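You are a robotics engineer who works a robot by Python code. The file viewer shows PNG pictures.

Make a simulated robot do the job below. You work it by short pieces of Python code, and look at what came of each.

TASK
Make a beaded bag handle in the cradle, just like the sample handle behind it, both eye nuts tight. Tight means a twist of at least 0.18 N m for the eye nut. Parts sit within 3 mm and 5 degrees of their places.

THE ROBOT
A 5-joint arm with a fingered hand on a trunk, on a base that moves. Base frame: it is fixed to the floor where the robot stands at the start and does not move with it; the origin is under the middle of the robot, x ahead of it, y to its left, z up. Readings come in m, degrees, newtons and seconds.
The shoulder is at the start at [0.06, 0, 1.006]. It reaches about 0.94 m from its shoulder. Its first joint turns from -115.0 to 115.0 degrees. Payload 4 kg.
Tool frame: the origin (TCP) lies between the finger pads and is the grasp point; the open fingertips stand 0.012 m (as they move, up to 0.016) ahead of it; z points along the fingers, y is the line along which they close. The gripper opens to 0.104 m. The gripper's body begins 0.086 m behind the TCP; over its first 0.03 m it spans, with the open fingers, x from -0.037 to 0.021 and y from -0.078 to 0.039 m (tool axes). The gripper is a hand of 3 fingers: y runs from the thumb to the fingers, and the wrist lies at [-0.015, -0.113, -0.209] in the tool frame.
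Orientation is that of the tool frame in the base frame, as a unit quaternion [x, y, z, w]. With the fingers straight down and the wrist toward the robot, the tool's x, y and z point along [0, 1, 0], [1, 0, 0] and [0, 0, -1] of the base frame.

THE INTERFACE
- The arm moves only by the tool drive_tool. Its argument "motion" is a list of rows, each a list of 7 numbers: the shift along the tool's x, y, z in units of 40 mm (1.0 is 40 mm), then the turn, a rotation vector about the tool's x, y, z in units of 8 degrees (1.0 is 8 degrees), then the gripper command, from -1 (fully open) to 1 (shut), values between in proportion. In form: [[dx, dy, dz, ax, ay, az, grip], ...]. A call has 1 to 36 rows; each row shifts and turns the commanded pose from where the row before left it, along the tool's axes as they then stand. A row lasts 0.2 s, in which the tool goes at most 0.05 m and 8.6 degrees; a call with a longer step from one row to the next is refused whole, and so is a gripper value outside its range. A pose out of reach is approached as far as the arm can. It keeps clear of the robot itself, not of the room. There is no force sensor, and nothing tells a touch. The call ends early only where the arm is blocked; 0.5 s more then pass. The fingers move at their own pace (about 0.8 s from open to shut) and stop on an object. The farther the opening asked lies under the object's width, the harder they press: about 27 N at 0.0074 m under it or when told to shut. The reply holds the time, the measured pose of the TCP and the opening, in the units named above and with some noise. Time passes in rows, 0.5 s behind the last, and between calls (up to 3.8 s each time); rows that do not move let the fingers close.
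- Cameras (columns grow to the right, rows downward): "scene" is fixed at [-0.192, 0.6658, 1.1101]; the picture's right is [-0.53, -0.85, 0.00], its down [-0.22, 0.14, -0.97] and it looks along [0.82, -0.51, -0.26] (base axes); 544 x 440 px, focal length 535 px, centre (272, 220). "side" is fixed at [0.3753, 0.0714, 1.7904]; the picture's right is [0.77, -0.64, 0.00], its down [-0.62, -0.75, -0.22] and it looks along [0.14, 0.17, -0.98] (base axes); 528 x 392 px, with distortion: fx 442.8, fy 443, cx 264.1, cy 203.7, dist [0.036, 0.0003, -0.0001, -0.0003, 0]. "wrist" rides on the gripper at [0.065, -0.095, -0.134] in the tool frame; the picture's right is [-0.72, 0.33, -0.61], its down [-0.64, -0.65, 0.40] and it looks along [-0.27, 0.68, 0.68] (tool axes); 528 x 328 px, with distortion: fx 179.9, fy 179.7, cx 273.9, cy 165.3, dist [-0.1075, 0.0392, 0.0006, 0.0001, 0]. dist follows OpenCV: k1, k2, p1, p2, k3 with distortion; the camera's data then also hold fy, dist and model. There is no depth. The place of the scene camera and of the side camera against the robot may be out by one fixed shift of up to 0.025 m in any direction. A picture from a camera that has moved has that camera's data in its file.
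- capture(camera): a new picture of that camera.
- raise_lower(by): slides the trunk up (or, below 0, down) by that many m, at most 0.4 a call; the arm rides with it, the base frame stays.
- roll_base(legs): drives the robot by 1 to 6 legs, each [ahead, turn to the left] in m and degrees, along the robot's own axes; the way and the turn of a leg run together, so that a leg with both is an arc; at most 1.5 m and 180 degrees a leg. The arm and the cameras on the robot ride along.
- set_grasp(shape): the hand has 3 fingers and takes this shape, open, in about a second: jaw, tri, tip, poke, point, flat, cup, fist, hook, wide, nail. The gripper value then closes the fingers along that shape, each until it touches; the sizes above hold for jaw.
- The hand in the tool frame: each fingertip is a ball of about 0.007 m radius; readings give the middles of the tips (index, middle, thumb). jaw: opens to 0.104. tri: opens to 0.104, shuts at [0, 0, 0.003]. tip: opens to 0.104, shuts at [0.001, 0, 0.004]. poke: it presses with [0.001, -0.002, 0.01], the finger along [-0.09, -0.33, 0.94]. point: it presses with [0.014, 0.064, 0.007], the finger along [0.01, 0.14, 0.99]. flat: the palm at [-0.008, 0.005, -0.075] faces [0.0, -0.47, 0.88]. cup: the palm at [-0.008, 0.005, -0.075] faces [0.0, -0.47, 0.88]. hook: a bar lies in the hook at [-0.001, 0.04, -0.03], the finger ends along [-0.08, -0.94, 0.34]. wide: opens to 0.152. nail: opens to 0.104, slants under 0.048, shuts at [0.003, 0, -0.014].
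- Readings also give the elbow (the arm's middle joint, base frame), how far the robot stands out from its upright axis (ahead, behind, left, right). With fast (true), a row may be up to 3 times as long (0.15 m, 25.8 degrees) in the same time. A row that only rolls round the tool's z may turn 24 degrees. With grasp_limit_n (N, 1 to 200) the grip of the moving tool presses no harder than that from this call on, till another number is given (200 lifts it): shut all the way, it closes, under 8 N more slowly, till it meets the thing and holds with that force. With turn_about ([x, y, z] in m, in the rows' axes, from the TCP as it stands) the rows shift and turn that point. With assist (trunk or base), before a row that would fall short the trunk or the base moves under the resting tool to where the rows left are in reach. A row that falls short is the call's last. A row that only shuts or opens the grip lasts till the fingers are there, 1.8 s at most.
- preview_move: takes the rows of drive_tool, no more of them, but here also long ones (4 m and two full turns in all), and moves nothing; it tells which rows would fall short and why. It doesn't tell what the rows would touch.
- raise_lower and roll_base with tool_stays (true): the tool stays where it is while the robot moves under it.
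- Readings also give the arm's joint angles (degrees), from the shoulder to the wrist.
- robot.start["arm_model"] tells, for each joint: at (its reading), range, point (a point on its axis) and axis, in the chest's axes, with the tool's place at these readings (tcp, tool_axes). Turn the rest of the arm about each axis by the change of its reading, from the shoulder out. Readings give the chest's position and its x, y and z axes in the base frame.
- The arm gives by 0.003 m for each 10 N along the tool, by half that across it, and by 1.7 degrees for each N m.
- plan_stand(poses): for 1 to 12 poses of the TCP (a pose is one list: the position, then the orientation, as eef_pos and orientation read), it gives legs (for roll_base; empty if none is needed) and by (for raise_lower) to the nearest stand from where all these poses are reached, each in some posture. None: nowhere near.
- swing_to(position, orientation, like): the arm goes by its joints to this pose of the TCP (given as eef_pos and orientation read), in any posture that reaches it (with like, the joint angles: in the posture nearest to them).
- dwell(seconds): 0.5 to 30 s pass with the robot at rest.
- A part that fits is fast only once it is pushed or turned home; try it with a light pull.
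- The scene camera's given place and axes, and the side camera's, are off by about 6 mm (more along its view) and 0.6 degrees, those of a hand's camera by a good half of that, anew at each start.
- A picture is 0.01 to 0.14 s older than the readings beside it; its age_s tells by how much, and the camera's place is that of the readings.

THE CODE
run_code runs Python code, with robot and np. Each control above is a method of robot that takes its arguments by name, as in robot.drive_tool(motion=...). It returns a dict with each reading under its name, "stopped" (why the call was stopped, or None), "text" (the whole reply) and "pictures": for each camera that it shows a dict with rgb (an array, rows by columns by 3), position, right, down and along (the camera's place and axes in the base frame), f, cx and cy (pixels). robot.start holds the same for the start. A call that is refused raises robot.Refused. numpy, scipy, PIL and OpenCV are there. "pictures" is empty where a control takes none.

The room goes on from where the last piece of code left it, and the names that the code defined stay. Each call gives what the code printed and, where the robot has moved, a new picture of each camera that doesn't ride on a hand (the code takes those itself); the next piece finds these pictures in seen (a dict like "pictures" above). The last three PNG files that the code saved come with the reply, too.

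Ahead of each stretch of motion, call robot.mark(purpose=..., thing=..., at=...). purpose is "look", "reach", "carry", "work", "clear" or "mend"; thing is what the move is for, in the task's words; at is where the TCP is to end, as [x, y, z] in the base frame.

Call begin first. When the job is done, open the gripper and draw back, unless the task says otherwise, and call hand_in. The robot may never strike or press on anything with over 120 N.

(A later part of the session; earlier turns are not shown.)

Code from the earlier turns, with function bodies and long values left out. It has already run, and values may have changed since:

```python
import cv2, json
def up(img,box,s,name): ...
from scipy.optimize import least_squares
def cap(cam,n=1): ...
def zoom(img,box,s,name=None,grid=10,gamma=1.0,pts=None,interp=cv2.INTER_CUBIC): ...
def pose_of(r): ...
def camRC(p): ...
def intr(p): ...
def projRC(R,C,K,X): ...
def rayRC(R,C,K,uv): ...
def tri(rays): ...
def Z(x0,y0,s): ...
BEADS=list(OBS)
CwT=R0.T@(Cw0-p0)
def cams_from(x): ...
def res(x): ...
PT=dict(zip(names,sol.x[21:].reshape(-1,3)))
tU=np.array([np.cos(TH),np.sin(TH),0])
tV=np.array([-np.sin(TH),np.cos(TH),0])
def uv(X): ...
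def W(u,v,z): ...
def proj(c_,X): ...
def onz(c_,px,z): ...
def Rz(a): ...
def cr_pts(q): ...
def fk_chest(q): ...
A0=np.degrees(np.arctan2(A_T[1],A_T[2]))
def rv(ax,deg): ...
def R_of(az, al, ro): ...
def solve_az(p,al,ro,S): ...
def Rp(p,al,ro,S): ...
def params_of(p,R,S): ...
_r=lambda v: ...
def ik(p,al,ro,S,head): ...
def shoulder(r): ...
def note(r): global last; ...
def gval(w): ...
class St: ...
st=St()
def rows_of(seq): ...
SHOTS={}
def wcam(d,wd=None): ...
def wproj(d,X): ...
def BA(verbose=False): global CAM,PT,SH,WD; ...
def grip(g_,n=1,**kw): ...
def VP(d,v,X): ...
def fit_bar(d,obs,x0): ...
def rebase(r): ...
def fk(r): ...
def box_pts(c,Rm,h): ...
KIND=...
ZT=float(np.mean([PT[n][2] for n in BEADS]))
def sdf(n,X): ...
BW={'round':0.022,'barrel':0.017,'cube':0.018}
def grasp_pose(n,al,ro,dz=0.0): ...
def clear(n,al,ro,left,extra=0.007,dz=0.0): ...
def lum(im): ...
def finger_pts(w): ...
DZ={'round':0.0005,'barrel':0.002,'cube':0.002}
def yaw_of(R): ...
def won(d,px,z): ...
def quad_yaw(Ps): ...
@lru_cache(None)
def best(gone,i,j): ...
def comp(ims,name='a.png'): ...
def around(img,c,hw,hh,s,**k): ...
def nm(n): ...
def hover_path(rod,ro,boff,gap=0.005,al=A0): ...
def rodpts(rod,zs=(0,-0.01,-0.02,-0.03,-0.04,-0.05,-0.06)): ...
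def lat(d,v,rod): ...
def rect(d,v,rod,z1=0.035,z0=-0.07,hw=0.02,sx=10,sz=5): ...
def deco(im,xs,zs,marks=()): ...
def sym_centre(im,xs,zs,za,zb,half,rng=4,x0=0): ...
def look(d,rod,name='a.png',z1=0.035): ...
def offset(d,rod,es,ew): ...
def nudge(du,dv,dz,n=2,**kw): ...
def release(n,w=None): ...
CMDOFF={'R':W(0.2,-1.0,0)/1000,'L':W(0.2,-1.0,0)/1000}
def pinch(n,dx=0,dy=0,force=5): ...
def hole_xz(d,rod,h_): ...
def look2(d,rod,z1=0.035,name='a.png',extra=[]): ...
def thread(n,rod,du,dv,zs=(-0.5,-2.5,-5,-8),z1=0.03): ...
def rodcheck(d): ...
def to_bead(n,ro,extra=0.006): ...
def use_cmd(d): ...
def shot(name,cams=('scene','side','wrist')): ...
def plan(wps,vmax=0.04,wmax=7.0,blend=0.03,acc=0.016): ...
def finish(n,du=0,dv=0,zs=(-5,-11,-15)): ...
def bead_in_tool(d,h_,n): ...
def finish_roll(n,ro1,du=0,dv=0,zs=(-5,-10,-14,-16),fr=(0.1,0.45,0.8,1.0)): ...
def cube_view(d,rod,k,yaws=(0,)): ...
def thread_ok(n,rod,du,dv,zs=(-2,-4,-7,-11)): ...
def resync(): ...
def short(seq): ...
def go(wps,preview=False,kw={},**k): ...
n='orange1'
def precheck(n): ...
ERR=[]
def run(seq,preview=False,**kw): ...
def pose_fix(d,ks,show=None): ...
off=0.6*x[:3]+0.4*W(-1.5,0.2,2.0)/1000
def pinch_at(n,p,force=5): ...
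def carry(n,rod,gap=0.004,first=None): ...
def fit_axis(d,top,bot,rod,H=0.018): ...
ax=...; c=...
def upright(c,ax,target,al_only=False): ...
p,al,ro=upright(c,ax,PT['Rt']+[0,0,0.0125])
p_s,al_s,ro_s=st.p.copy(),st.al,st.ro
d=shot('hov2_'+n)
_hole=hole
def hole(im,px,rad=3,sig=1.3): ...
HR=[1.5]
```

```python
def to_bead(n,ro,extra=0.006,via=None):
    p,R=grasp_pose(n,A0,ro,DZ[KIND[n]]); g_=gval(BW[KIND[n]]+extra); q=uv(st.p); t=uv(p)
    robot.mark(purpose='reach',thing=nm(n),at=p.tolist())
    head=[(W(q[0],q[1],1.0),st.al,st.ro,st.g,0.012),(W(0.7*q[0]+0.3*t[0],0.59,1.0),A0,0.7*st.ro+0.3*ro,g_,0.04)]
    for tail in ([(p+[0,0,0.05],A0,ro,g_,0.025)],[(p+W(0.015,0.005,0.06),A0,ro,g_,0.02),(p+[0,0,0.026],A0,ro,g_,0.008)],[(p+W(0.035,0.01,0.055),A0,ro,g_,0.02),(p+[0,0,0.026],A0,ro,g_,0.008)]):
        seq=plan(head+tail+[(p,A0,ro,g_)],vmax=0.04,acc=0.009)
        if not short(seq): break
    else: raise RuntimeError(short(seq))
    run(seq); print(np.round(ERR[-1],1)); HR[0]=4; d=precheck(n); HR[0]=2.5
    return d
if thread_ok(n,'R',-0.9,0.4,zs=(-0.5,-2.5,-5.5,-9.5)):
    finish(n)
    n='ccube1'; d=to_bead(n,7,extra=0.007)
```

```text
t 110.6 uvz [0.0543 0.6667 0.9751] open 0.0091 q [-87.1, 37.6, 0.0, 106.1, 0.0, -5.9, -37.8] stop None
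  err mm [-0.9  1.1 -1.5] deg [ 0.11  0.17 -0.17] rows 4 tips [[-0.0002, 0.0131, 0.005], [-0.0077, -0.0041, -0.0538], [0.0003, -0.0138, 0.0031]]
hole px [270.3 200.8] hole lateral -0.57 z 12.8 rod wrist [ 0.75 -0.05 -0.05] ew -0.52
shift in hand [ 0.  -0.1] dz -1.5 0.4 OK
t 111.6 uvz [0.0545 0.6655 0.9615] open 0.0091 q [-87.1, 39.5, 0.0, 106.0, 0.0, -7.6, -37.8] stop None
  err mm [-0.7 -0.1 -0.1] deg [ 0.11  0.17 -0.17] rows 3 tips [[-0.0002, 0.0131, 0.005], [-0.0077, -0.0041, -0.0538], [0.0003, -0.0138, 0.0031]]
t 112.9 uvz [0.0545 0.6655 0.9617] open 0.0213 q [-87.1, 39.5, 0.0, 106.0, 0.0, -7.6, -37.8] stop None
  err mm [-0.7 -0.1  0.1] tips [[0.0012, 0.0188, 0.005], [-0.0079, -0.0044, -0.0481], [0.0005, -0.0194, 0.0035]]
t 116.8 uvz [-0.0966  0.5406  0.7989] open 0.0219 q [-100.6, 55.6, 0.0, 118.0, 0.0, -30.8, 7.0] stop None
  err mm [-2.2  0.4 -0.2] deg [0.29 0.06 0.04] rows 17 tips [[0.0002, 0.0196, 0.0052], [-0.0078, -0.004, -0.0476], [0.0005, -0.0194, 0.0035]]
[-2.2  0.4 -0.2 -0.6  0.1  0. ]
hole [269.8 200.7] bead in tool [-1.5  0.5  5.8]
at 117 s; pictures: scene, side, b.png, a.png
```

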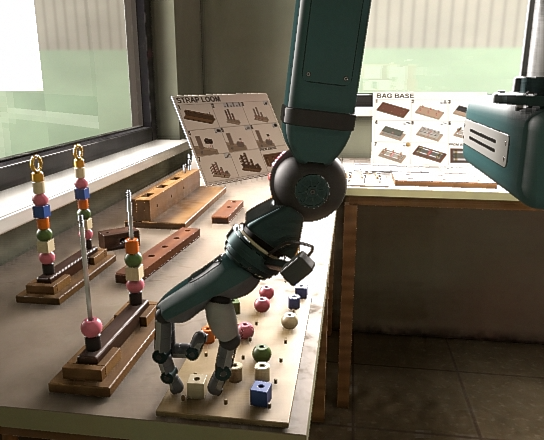

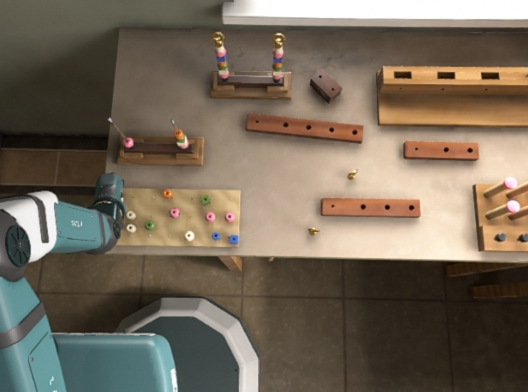

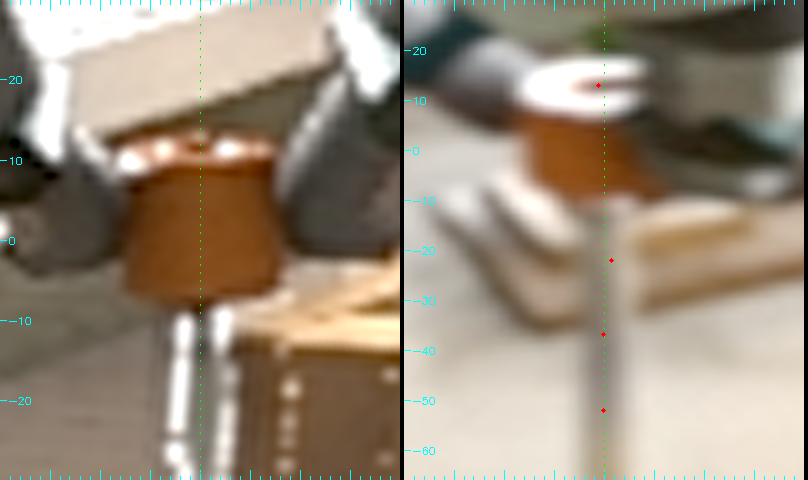

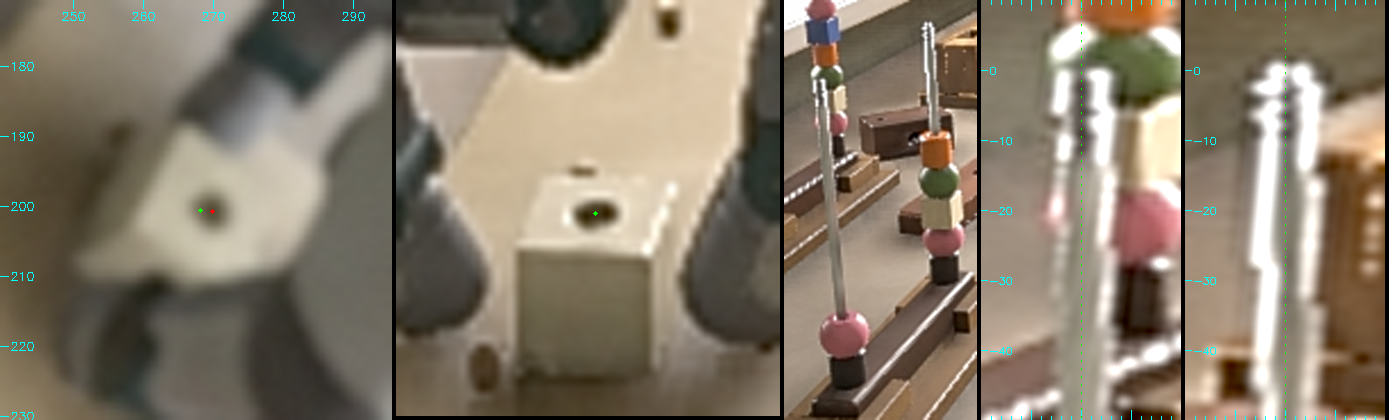

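```python
CMDOFF['L']=W(1.0,-1.2,0)/1000
d=pinch(n,dx=-1.4,force=4)
d=carry(n,'L')
```

```text
t 117.9 uvz [-0.094   0.5411  0.7993] open 0.0169 q [-100.4, 55.5, 0.0, 118.1, 0.0, -30.8, 6.9] stop None
  err mm [-1.   0.8  0.2] deg [ 0.08 -0.03  0.21] rows 2 tips [[-0.001, 0.0144, 0.0035], [-0.0074, -0.0028, -0.0492], [0.0, -0.0135, 0.0025]]
hole [269.3 197.1] bead in tool [0.5 3.5 5.9]
t 120.7 uvz [-0.0673  0.6625  0.9866] open 0.0145 q [-95.8, 37.3, 0.0, 102.6, 0.0, 2.8, 7.1] stop None
  err mm [-1.3 -0.1  0.5] deg [ 0.32  0.11 -0.14] rows 13 tips [[0.0015, 0.0154, 0.0044], [-0.0078, -0.0024, -0.0553], [0.0, -0.0135, 0.0025]]
[-1.3 -0.1  0.5 -0.5 -0.3  0.6]
hole px [269.1 196.9] hole lateral 1.08 z 21.8 rod wrist [-0.25 -0.25 -0.05] ew 1.33
at 121 s; pictures: scene, side, a.png
```

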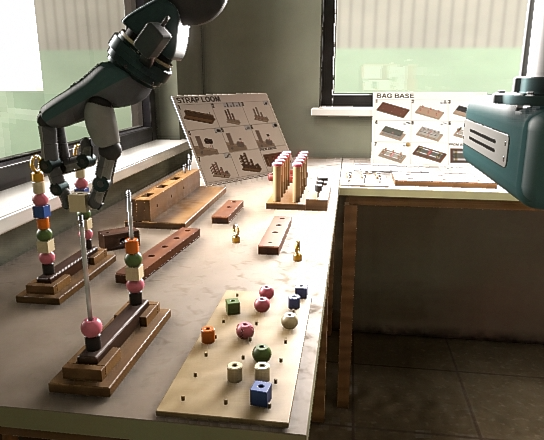

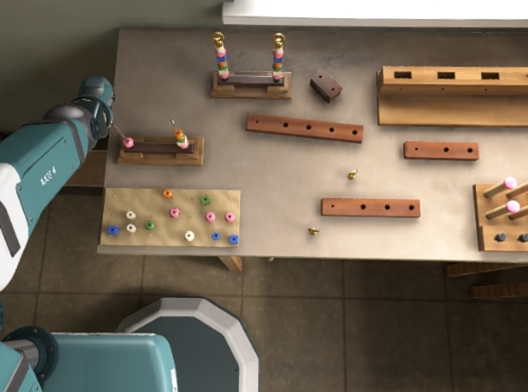

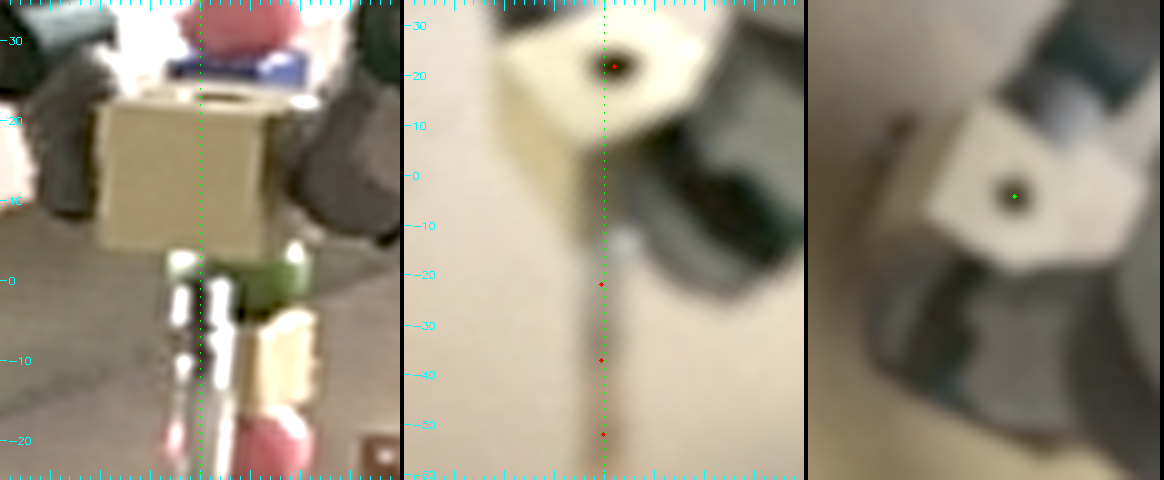

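```python
if thread_ok(n,'L',0.0,1.5,zs=(-1.5,-3.5,-6.5,-10.5)):
    d=finish_roll(n,10,-0.1,0.2); look2(d,'L',z1=0.02,name='c.png'); release(n)
    n='green2'; d=to_bead(n,0,extra=0.007)
```

```text
t 121.8 uvz [-0.0666  0.6647  0.976 ] open 0.0144 q [-95.7, 38.7, 0.0, 102.2, 0.0, 1.7, 7.1] stop None
  err mm [-0.6  0.5  0.4] deg [ 0.32  0.11 -0.13] rows 4 tips [[-0.0002, 0.0145, 0.0036], [-0.0078, -0.0024, -0.0553], [0.0, -0.0135, 0.0025]]
hole px [268.7 197.6] hole lateral 0.7 z 11.9 rod wrist [-1.45 -0.65 -0.55] ew 1.35
shift in hand [-0.4  0.6] dz 0.4 0.9 OK
t 123.0 uvz [-0.0669  0.6655  0.9585] open 0.0144 q [-95.5, 40.8, 0.0, 101.9, 0.0, 0.2, 10.2] stop None
  err mm [-0.8  1.1 -1.1] deg [-0.02  0.11 -0.18] rows 4 tips [[-0.0002, 0.0145, 0.0036], [-0.0078, -0.0024, -0.0553], [0.0, -0.0135, 0.0025]]
tool yaw -2.1139540755538113
hole px [268.4 195.6] hole lateral -1.01 z -2.3 rod wrist [-1.45 -2.35 -0.55] ew 0.44
t 124.3 uvz [-0.0669  0.6654  0.9587] open 0.0265 q [-95.5, 40.8, 0.0, 101.9, 0.0, 0.1, 10.2] stop None
  err mm [-0.8  1.  -0.9] tips [[-0.0001, 0.0212, 0.0038], [-0.0074, -0.0052, -0.0499], [0.0004, -0.021, 0.0026]]
t 127.8 uvz [-0.0184  0.4853  0.8024] open 0.027 q [-92.4, 53.4, 0.0, 129.9, 0.0, -41.0, 0.0] stop None
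  err mm [-0.9  1.3  4.6] deg [0.72 0.04 0.11] rows 15 tips [[-0.0001, 0.0199, 0.0044], [-0.0083, -0.0037, -0.0479], [-0.001, -0.0229, 0.0025]]
[-0.9  1.3  4.6 -2.1  0.4  4.6]
hole [267.9 202.3] bead in tool [ 1.  -3.3  4.4]
at 128 s; pictures: scene, side, b.png, c.png, a.png
```

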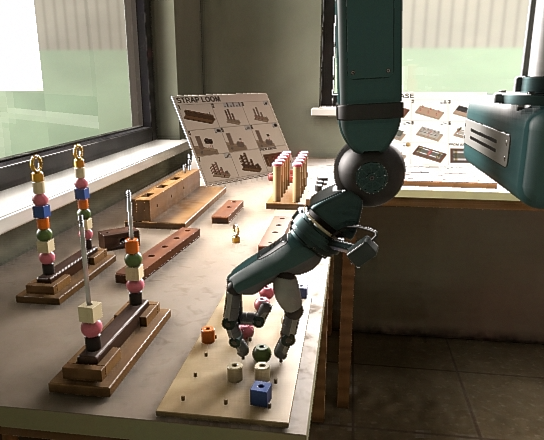

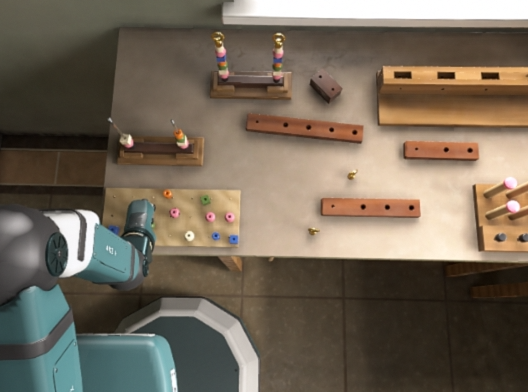

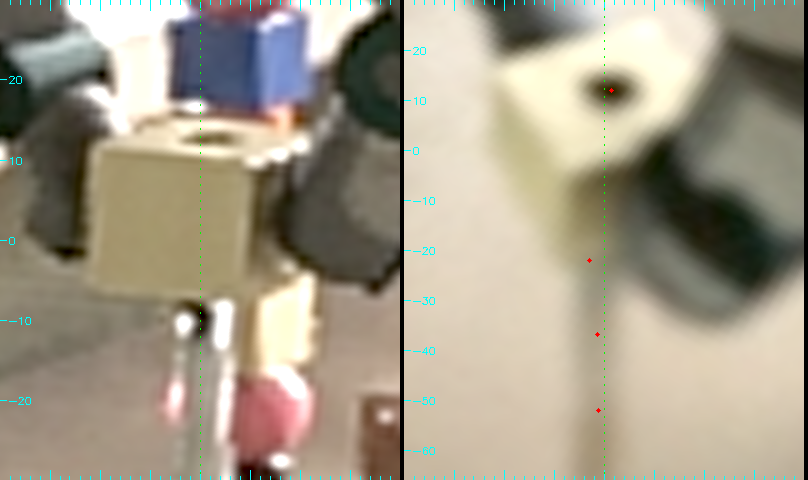

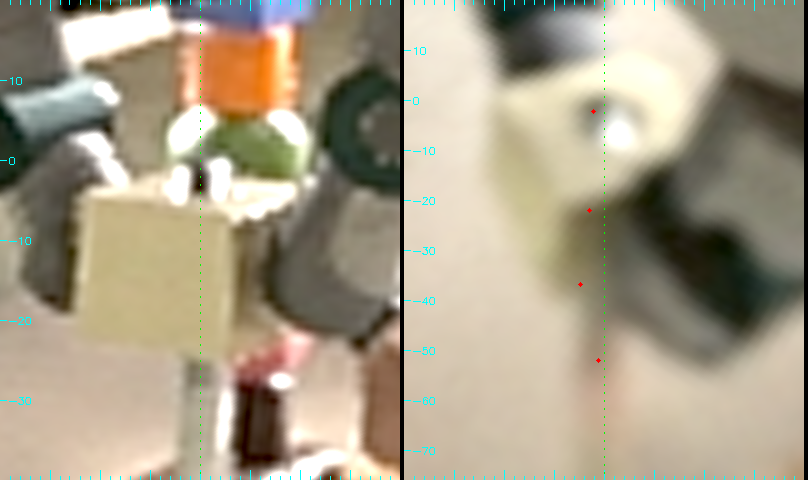

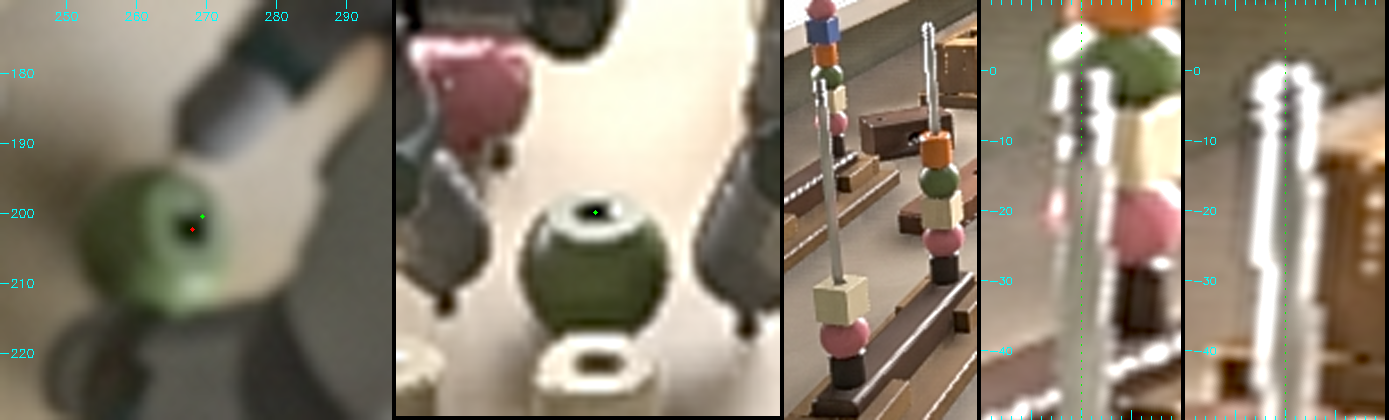

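```python
comp([cube_view(d,'L',2),around(d['side'],proj('side',PT['Lb']+[0,0,0.054])[0],12,12,20,grid=0)],'b.png')
DZ['round']=0.003
robot.mark(purpose='reach',thing=nm(n),at=(st.p+[0,0,0.003]).tolist())
HR[0]=3
d=pinch_at(n,st.p+W(0.0003,0,0.003)); print(np.round(ERR[-1],1))
comp([around(d['wrist'],(266,203),22,26,8,gamma=0.7,pts=[st.h],grid=0),around(d['scene'],proj('scene',PT[n])[0],24,26,8,pts=proj('scene',PT[n]),gamma=0.7,grid=0)])
DZ['round']=0.0012
```

```text
t 128.7 uvz [-0.0199  0.4854  0.8028] open 0.0262 q [-92.4, 53.2, 0.0, 129.9, 0.0, -40.7, 0.0] stop None
  err mm [-2.7  1.3  2. ] deg [ 0.62 -0.    0.15] rows 2 tips [[0.0002, 0.0194, 0.0042], [-0.0083, -0.0037, -0.0479], [-0.0002, -0.0237, 0.0024]]
hole [267.3 203.2] bead in tool [-0.3 -2.5  7.4]
[-2.7  1.3  2.  -1.5  1.   1.9]
at 129 s; pictures: scene, side, b.png, a.png
```

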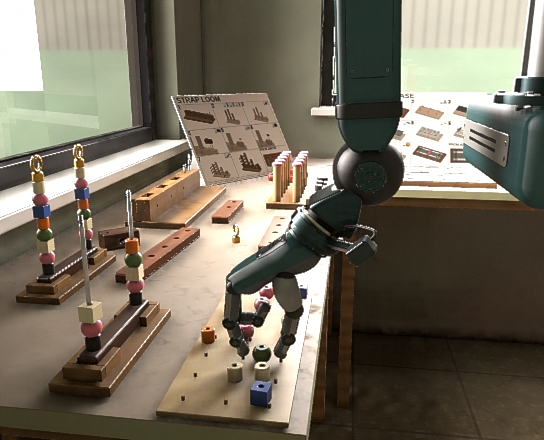

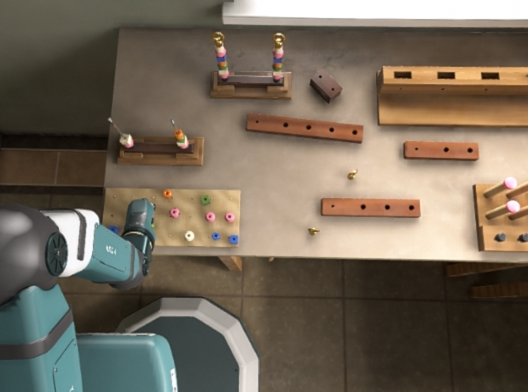

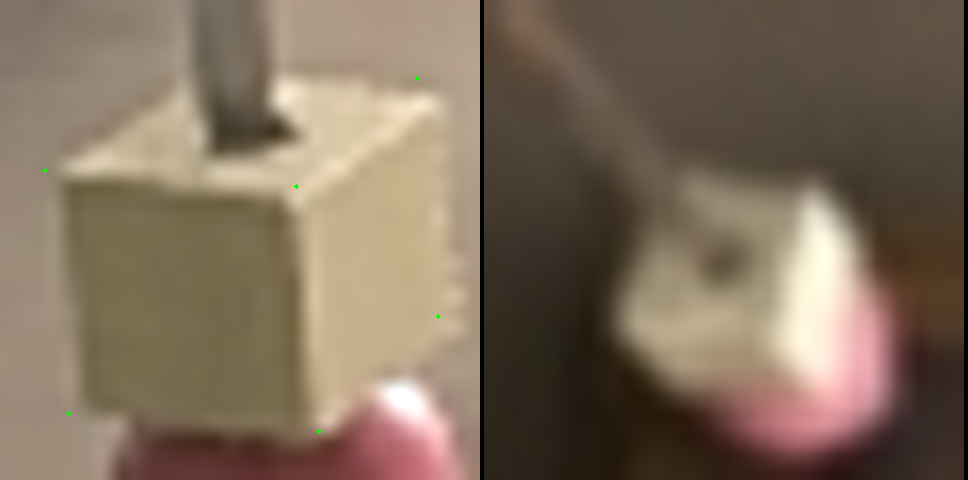

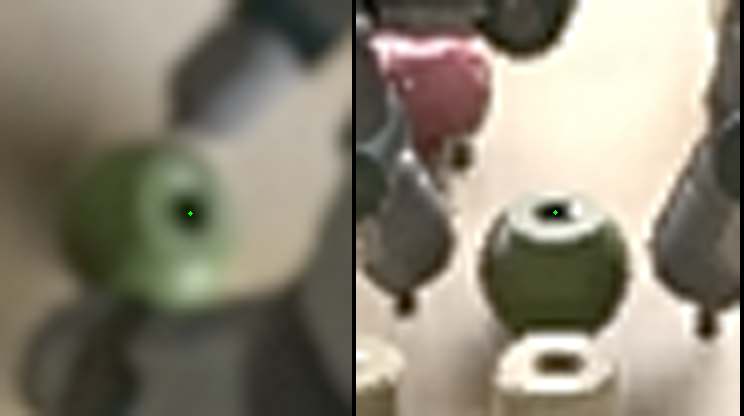

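```python
u0,v0=uv(PT['cbar1'])[:2]; u0=(u0+uv(PT['pinkD'])[0]-0.225)/2
PEGS=np.array([W(u0+0.045*k,v0+0.045*j,ZT-0.018) for k in range(-1,6) for j in(-1,0,1)])
def pegclear(n,ro,w,dz):
    p,R=grasp_pose(n,A0,ro,dz); out=1
    for ww in (w,BW[KIND[n]]-0.002):
        h=ww/2+0.0075
        for c_,r_ in (((0,h,0.004),0.0072),((0,-h,0.003),0.0075),((0,h+0.001,0.008),0.005),((0,-h-0.002,0.008),0.005)):
            X=p+R@np.array(c_); dd=X-PEGS; keep=np.linalg.norm((PEGS-PT[n])[:,:2],axis=1)>0.006
            q=np.stack([np.linalg.norm(dd[:,:2],axis=1)-0.0017,dd[:,2]-0.0065],1)[keep]
            out=min(out,np.linalg.norm(np.maximum(q,0),axis=1).min()-r_)
    return out
gone=['black1','black2','pinkA','pinkB','ccube2','green1','orange1','ccube1']
for k in ('green2','orange2','bcube1','pinkC','cbar2','bcube2','pinkD','cbar1'):
    left=[m for m in BEADS if m not in gone]
    print(k,[(ro,round(float(clear(k,A0,ro,left,0.006,DZ[KIND[k]])[0])*1000),round(float(pegclear(k,ro,BW[KIND[k]]+0.006,DZ[KIND[k]]))*1000,1)) for ro in(-45,-35,-25,-15,0,15,25,35,45)]); gone.append(k)
```

```text
green2 [(-45, -1, 6.2), (-35, 4, 3.8), (-25, 10, 1.1), (-15, 17, -1.7), (0, 26, -5.0), (15, 24, -3.5), (25, 21, -1.3), (35, 18, 1.4), (45, 14, 4.0)]
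orange2 [(-45, 11, 0.1), (-35, 10, 0.5), (-25, 10, 1.3), (-15, 10, 2.4), (0, 12, 4.5), (15, 15, 6.8), (25, 17, 8.3), (35, 19, 9.7), (45, 21, 8.8)]
bcube1 [(-45, 14, 11.2), (-35, 16, 11.3), (-25, 19, 9.6), (-15, 22, 7.9), (0, 26, 5.3), (15, 21, 2.8), (25, 15, 1.5), (35, 10, 0.6), (45, 4, -0.2)]
pinkC [(-45, -6, 18.2), (-35, -7, 16.3), (-25, -5, 14.9), (-15, -4, 14.2), (0, 2, 15.3), (15, 10, 18.1), (25, 14, 20.7), (35, 12, 23.5), (45, 6, 21.5)]
cbar2 [(-45, 4, 7.5), (-35, 1, 5.6), (-25, -2, 3.6), (-15, -5, 1.6), (0, -9, -0.9), (15, -7, -4.5), (25, -4, -4.2), (35, 0, -2.3), (45, 3, -0.3)]
bcube2 [(-45, 6, 3.1), (-35, 6, 5.1), (-25, 7, 7.1), (-15, 10, 8.9), (0, 17, 11.4), (15, 21, 10.7), (25, 18, 9.3), (35, 16, 7.9), (45, 13, 6.8)]
pinkD [(-45, 13, 16.5), (-35, 20, 15.2), (-25, 17, 14.6), (-15, 15, 15.0), (0, 13, 16.9), (15, 12, 20.3), (25, 12, 23.0), (35, 13, 23.3), (45, 14, 20.2)]
cbar1 [(-45, 69, 24.6), (-35, 72, 23.4), (-25, 74, 21.3), (-15, 77, 19.6), (0, 81, 18.0), (15, 79, 17.8), (25, 75, 18.5), (35, 68, 19.8), (45, 60, 21.5)]
at 129 s; pictures: none, as the robot has not moved
```

```python
ro=-30; p,R=grasp_pose(n,A0,ro,DZ['round']); g_=gval(0.029)
robot.mark(purpose='mend',thing=nm(n),at=p.tolist())
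r=go([(st.p+[0,0,0.007],A0,0,g_,0.004),(p+[0,0,0.009],A0,-26,g_,0.01),(p,A0,ro,g_)],vmax=0.03,wmax=8,acc=0.016); print(np.round(ERR[-1],1))
HR[0]=4; d=precheck(n); HR[0]=2.5
```

```text
t 130.3 uvz [-0.0185  0.4859  0.7992] open 0.03 q [-95.2, 53.4, 0.0, 129.4, 0.0, -40.2, -29.8] stop None
  err mm [0.1 2.1 0.8] deg [ 0.37  0.17 -0.1 ] rows 7 tips [[0.0004, 0.0208, 0.0042], [-0.0083, -0.0037, -0.0479], [0.0003, -0.0216, 0.0028]]
[ 0.1  2.1  0.8 -1.1  0.3  1.3]
hole [269.8 202.8] bead in tool [ 1.2 -1.2  5. ]
at 130 s; pictures: scene, side, a.png
```

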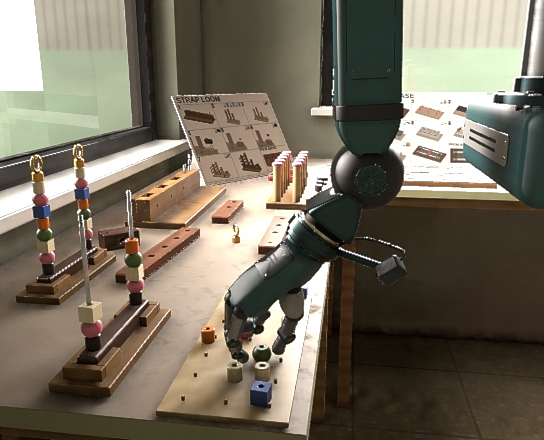

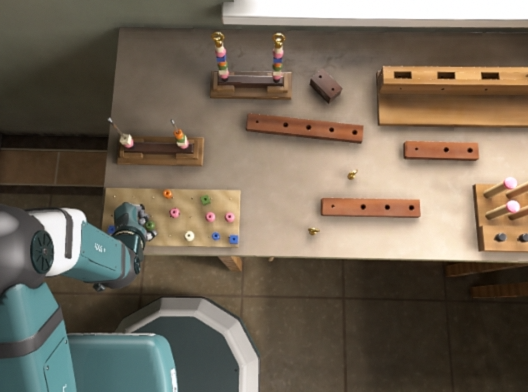

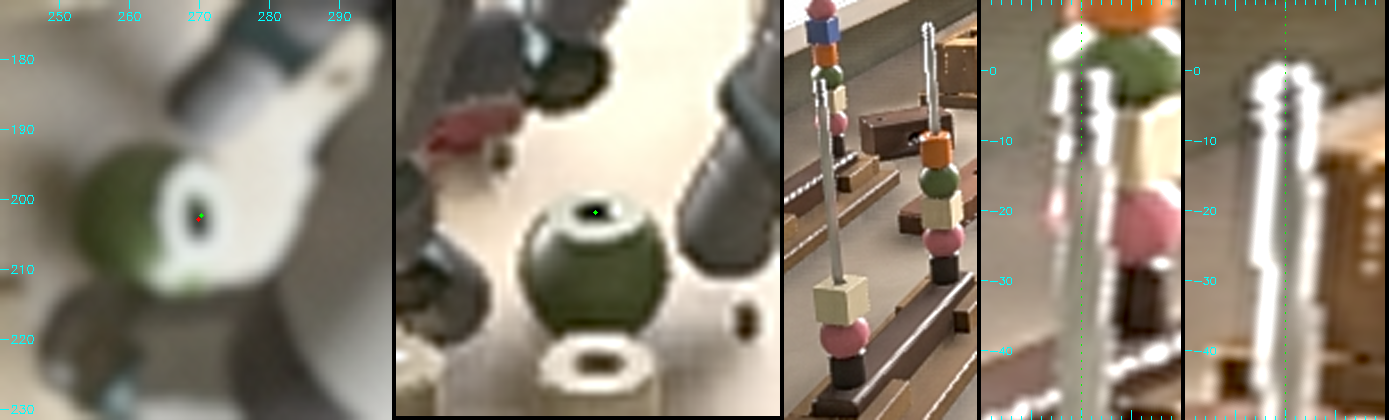

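```python
robot.mark(purpose='reach',thing=nm(n),at=st.p.tolist())
def pinch(n,dx=0,dy=0,dz=0,force=5):
    p=st.p+st.R@np.array([dx,dy,0])/1000; p[2]=st.p[2]+dz/1000
    seq=[(p,st.al,st.ro,st.g)] if abs(dx)+abs(dy)+abs(dz)>0 else []
    r=run(seq+[(p,st.al,st.ro,1.0)],grasp_limit_n=force)
    d=shot('grip_'+n); q=wproj(d,PT[n])[0]+[0,-1]
    h_=_hole(d['wrist'],q,3,1.5); b=bead_in_tool(d,h_,n); print('hole',np.round(h_,1),'bead in tool',np.round(b*1000,1))
    st.b=b; st.h=h_
    assert r['opening']<BW[KIND[n]]+0.001 and np.linalg.norm(h_-q)<2.9, 'check the pinch'
    return d
CMDOFF['L']=W(1.0,-0.6,0)/1000
d=pinch(n,dx=0.5,dy=-0.8,dz=-0.7)
d=carry(n,'L')
```

```text
t 132.0 uvz [-0.0191  0.4839  0.7997] open 0.0186 q [-95.3, 53.5, 0.0, 129.5, 0.0, -40.4, -29.8] stop None
  err mm [-0.5  1.   2. ] deg [ 0.37  0.17 -0.12] rows 2 tips [[-0.001, 0.0169, 0.0044], [-0.0093, -0.0043, -0.0524], [0.0004, -0.0144, 0.0033]]
hole [271.4 200.4] bead in tool [1.  1.6 4.1]
t 135.0 uvz [-0.067   0.6666  0.984 ] open 0.0194 q [-98.0, 38.1, 0.0, 100.8, 0.0, 3.7, -29.9] stop None
  err mm [-0.5  1.  -0.6] deg [ 0.28  0.14 -0.06] rows 14 tips [[-0.0001, 0.0179, 0.0048], [-0.0085, -0.0031, -0.0541], [0.0004, -0.0144, 0.0033]]
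[-0.5  1.  -0.6 -0.5  0.1 -0.2]
hole px [271.6 200.6] hole lateral 1.17 z 22.6 rod wrist [-0.25 -0.35 -0.55] ew 1.52
at 135 s; pictures: scene, side, a.png
```

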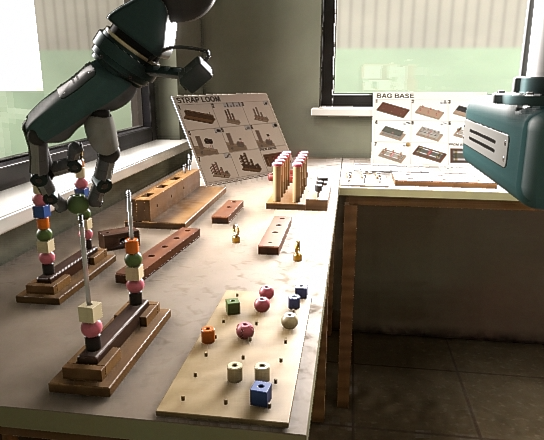

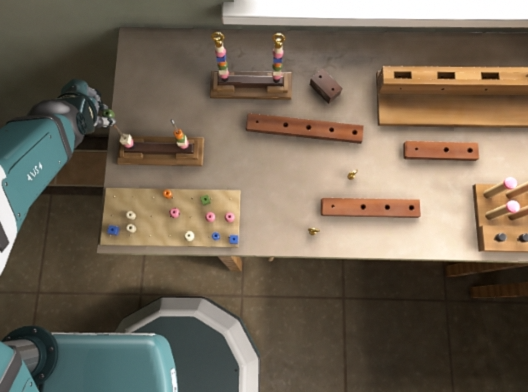

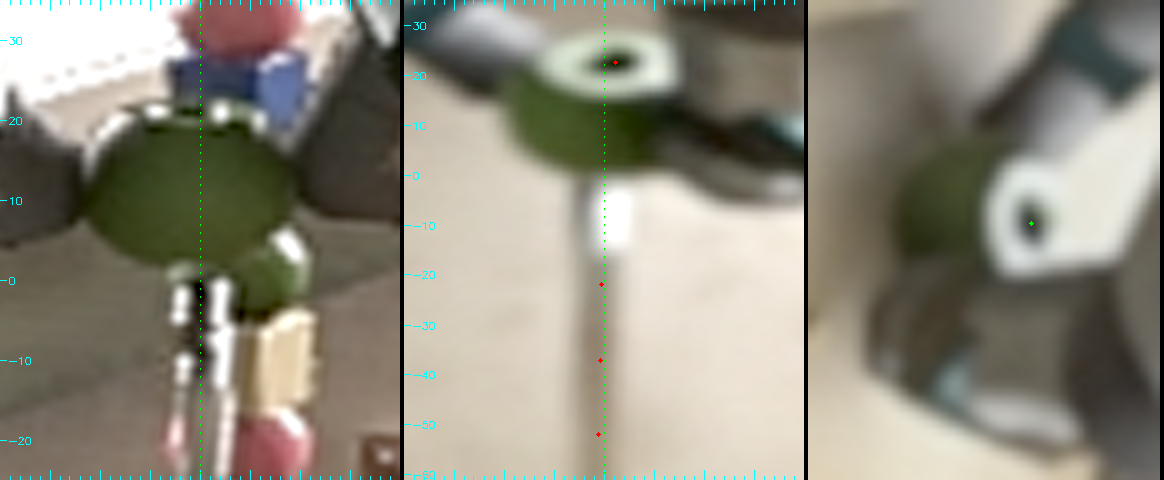

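```python
def topview(d,v,c,hw=0.02,s=10):
    xs=(np.arange(int(2*hw*1000*s))+.5)/s/1000-hw
    X=c+xs[None,:,None]*tU-xs[:,None,None]*tV
    m=VP(d,v,X.reshape(-1,3)).reshape(len(xs),len(xs),2).astype(np.float32)
    im=cv2.remap(d[v].astype(np.float32),m[...,0],m[...,1],cv2.INTER_CUBIC); lo,hi=np.percentile(im,[1,99.5])
    im=(np.clip((im-lo)/(hi-lo),0,1)*255).astype(np.uint8).copy(); a_,b_=int((hw-0.009)*1000*s),int((hw+0.009)*1000*s)
    for k in(a_,b_): im[k,::6]=(0,255,0); im[::6,k]=(0,255,0)
    return im
c=PT['Lb']+[0,0,0.0535]
comp([topview(d,v,c,0.018) for v in('wrist','side','scene')])
```

```text
at 135 s; pictures: a.png
```

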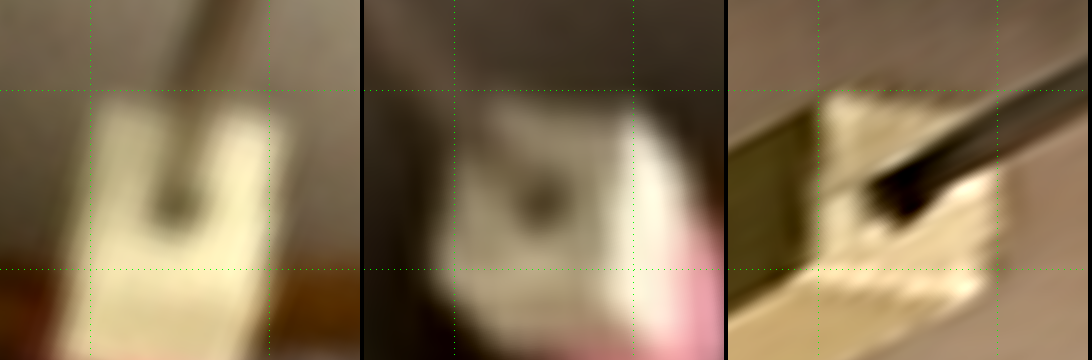

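```python
if thread_ok(n,'L',-1.2,-1.6,zs=(-0.5,-1.8,-4,-7,-10)):
    finish(n)
    d=shot('rel_'+n)
    comp([cube_view(d,'L',2),cube_view(d,'R',2)],'a.png')
```

```text
t 136.4 uvz [-0.0678  0.6637  0.9747] open 0.0195 q [-98.1, 39.0, 0.0, 101.3, 0.0, 2.4, -29.8] stop None
  err mm [-0.1 -0.3  0.1] deg [ 0.28  0.14 -0.2 ] rows 5 tips [[-0.0001, 0.0179, 0.0048], [-0.0085, -0.0031, -0.0541], [0.0004, -0.0144, 0.0033]]
hole px [271.7 200.6] hole lateral 0.5 z 11.2 rod wrist [-0.55 -0.85 -0.95] ew 1.35
shift in hand [0.1 0. ] dz 0.1 -0.4 OK
t 137.5 uvz [-0.0682  0.664   0.9594] open 0.0195 q [-98.1, 40.7, 0.0, 101.2, 0.0, 0.7, -29.8] stop None
  err mm [-0.4  0.1 -0.2] deg [ 0.39  0.21 -0.29] rows 3 tips [[-0.0001, 0.0179, 0.0048], [-0.0085, -0.0031, -0.0541], [0.0004, -0.0144, 0.0033]]
t 138.8 uvz [-0.0681  0.6642  0.9591] open 0.0302 q [-98.1, 40.8, 0.0, 101.2, 0.0, 0.7, -29.8] stop None
  err mm [-0.4  0.2 -0.5] tips [[-0.0003, 0.0218, 0.0041], [-0.0082, -0.0039, -0.0488], [0.0003, -0.0212, 0.0026]]
at 139 s; pictures: scene, side, b.png, a.png
```

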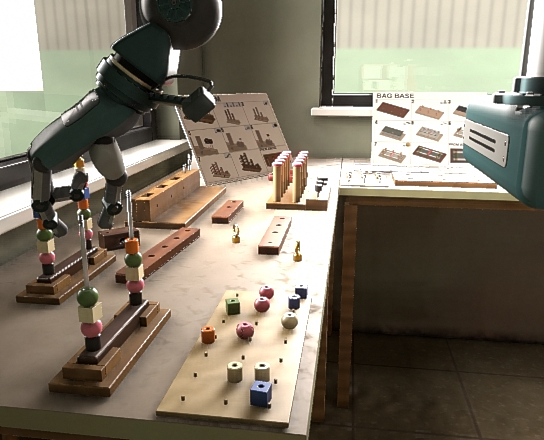

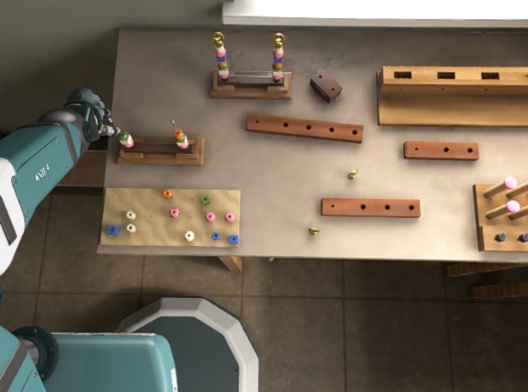

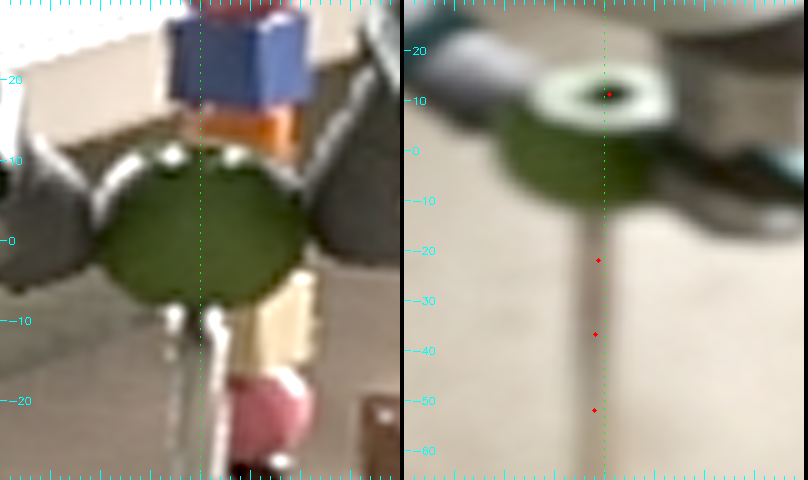

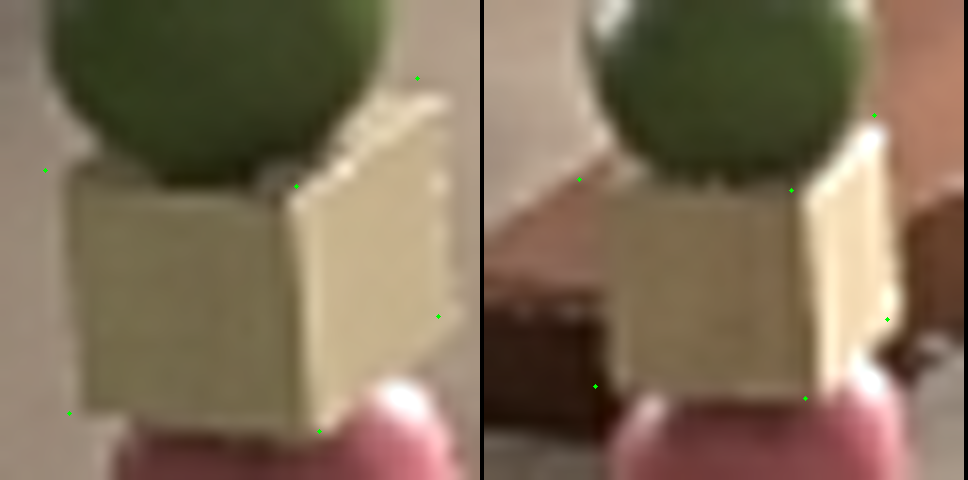

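```python
cc=PT['Lb']+[0,0,0.0455]+W(0.0003,-0.0012,0)
def at(c,al,ro,b):
    p=c.copy()
    for i in range(4): p=c-Rp(p,al,ro,st.S)@b
    return p
b0=np.array([0.0005,0.0005,0.0035]); ro=38; g_=gval(0.036)
pf=at(cc,A0,ro,b0); Rf=Rp(pf,A0,ro,st.S)
print('yaw',yaw_of(Rf),'cam',np.round(uv(Rf@CwT),3),'rod in tool',np.round([(Rf.T@(cc+[0,0,z]-pf))*1000 for z in(0.03,0.06,0.08,0.109)],0))
robot.mark(purpose='mend',thing='cream cube bead',at=pf.tolist())
zc=lambda z:np.r_[cc[:2],z]
r=go([(at(zc(0.955),A0,10,b0),A0,10,g_,0.02),(at(zc(0.94),A0,ro,b0),A0,ro,g_,0.02),(pf,A0,ro,g_)],vmax=0.035,wmax=8,acc=0.012); print(np.round(ERR[-1],1))
d=shot('fix0')
comp([around(d['scene'],proj('scene',cc)[0]-[0,25],45,60,4,grid=0,gamma=0.8),around(d['wrist'],(275,198),45,40,6,grid=0,gamma=0.8),cube_view(d,'L',2)])
```

```text
yaw -24.946485346416416 cam [-0.043 -0.068  0.158] rod in tool [[ 12.  -3. -24.]
 [ 23.  -6. -52.]
 [ 30.  -8. -70.]
 [ 41. -11. -97.]]
t 142.1 uvz [-0.0672  0.6663  0.8607] open 0.036 q [-94.4, 54.0, 0.0, 100.4, 0.0, -11.6, 38.2] stop None
  err mm [-1.   1.  -0.8] deg [ 0.11  0.1  -0.1 ] rows 15 tips [[-0.0001, 0.0253, 0.0042], [-0.0081, -0.0036, -0.0475], [0.0005, -0.026, 0.0032]]
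[-1.   1.  -0.8 -0.4 -0.4 -1.4]
at 142 s; pictures: scene, side, a.png
```

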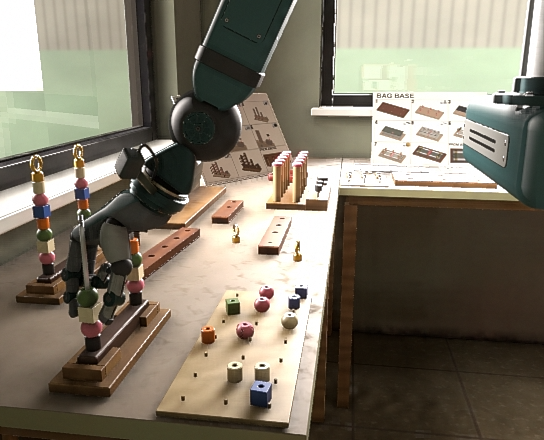

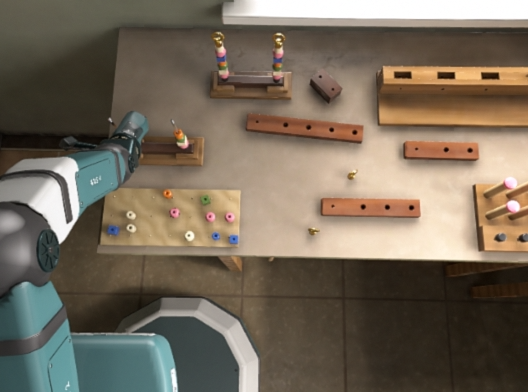

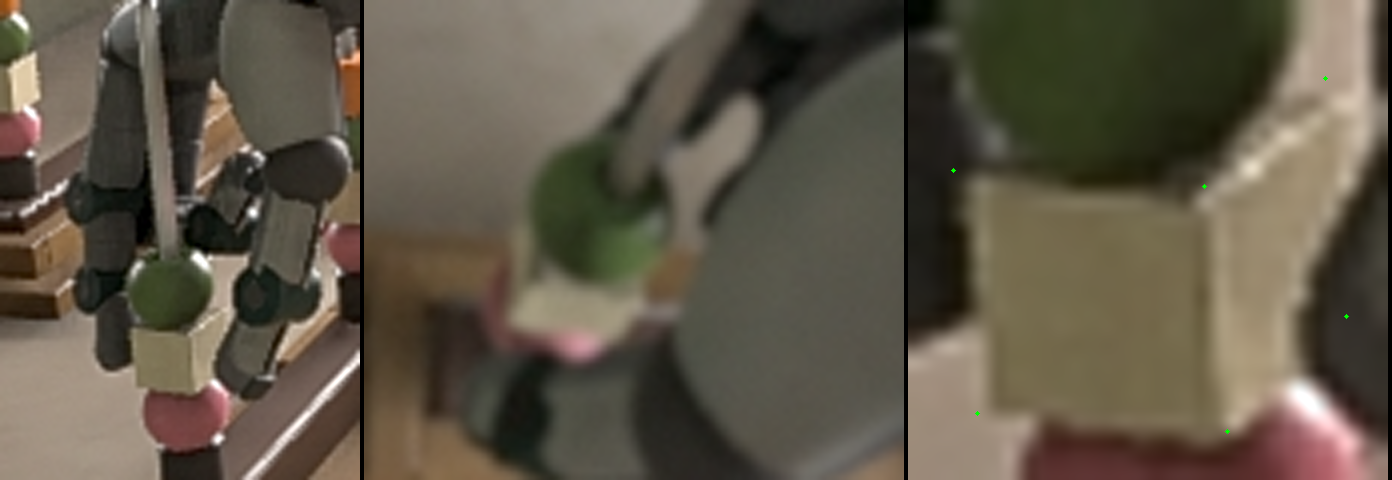

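```python
r=grip(1.0,grasp_limit_n=3); d=shot('fix1')
comp([cube_view(d,'L',2),around(d['wrist'],(265,203),25,24,10,grid=0,gamma=0.8),topview(d,'wrist',PT['Lb']+[0,0,0.0535],0.018)])
```

```text
t 143.4 uvz [-0.067   0.6666  0.861 ] open 0.0141 q [-94.4, 54.0, 0.0, 100.4, 0.0, -11.6, 38.1] stop None
  err mm [-0.9  1.3 -0.5] tips [[0.0009, 0.0127, 0.0038], [-0.0085, -0.0027, -0.0477], [0.001, -0.0177, 0.0036]]
at 143 s; pictures: scene, side, a.png
```

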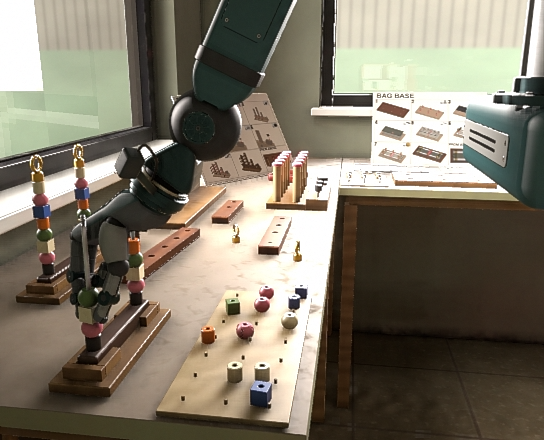

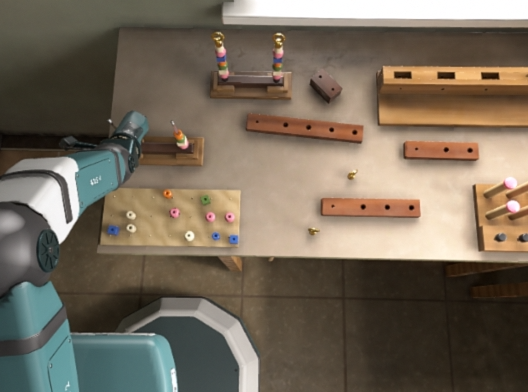

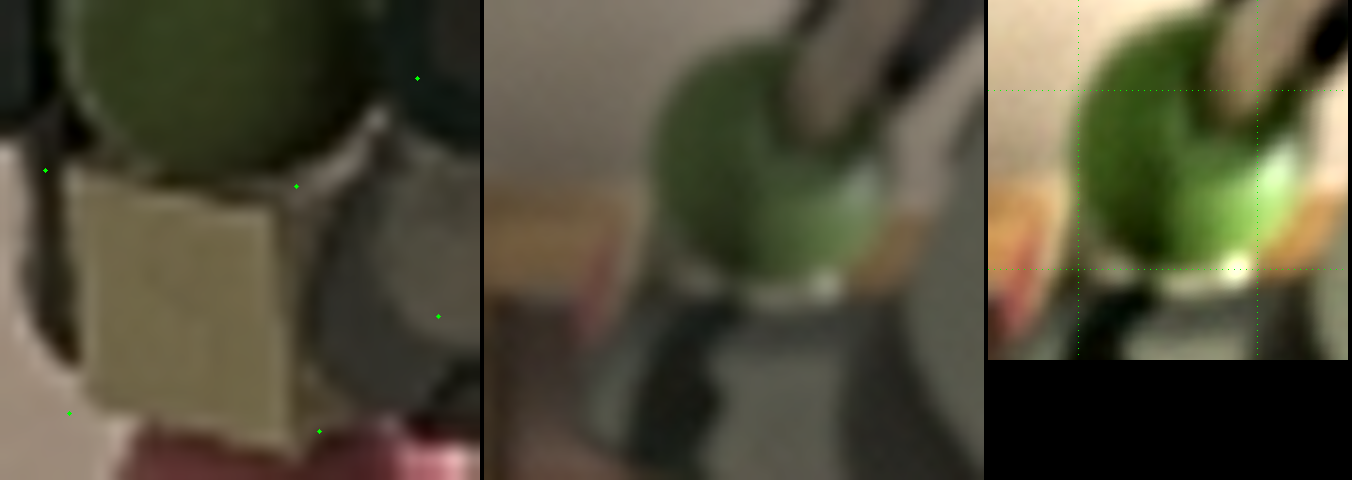

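```python
b1=st.R.T@(cc-st.p)
r=run([(at(cc,A0,ro_,b1),A0,ro_,1.0) for ro_ in(35,31,28)]); d1=shot('fix2')
r=grip(gval(0.028)); d=shot('fix3')
comp([cube_view(d1,'L',2),cube_view(d,'L',2),around(d1['scene'],proj('scene',cc)[0]-[0,45],40,60,4,grid=0,gamma=0.7)])
```

```text
t 144.4 uvz [-0.0675  0.6671  0.8616] open 0.0113 q [-94.8, 53.8, 0.0, 99.5, 0.0, -10.5, 28.0] stop None
  err mm [-1.1  1.6 -0.1] deg [ 0.4  -0.1  -0.09] rows 3 tips [[0.0006, 0.0117, 0.0045], [-0.0079, -0.0032, -0.0531], [-0.0004, -0.0178, 0.0028]]
t 145.6 uvz [-0.0679  0.6662  0.8616] open 0.0277 q [-94.8, 53.8, 0.0, 99.6, 0.0, -10.6, 28.1] stop None
  err mm [-1.5  0.7 -0.1] tips [[0.0001, 0.0221, 0.0038], [-0.0077, -0.0038, -0.0483], [0.0001, -0.0213, 0.0022]]
at 146 s; pictures: scene, side, a.png
```

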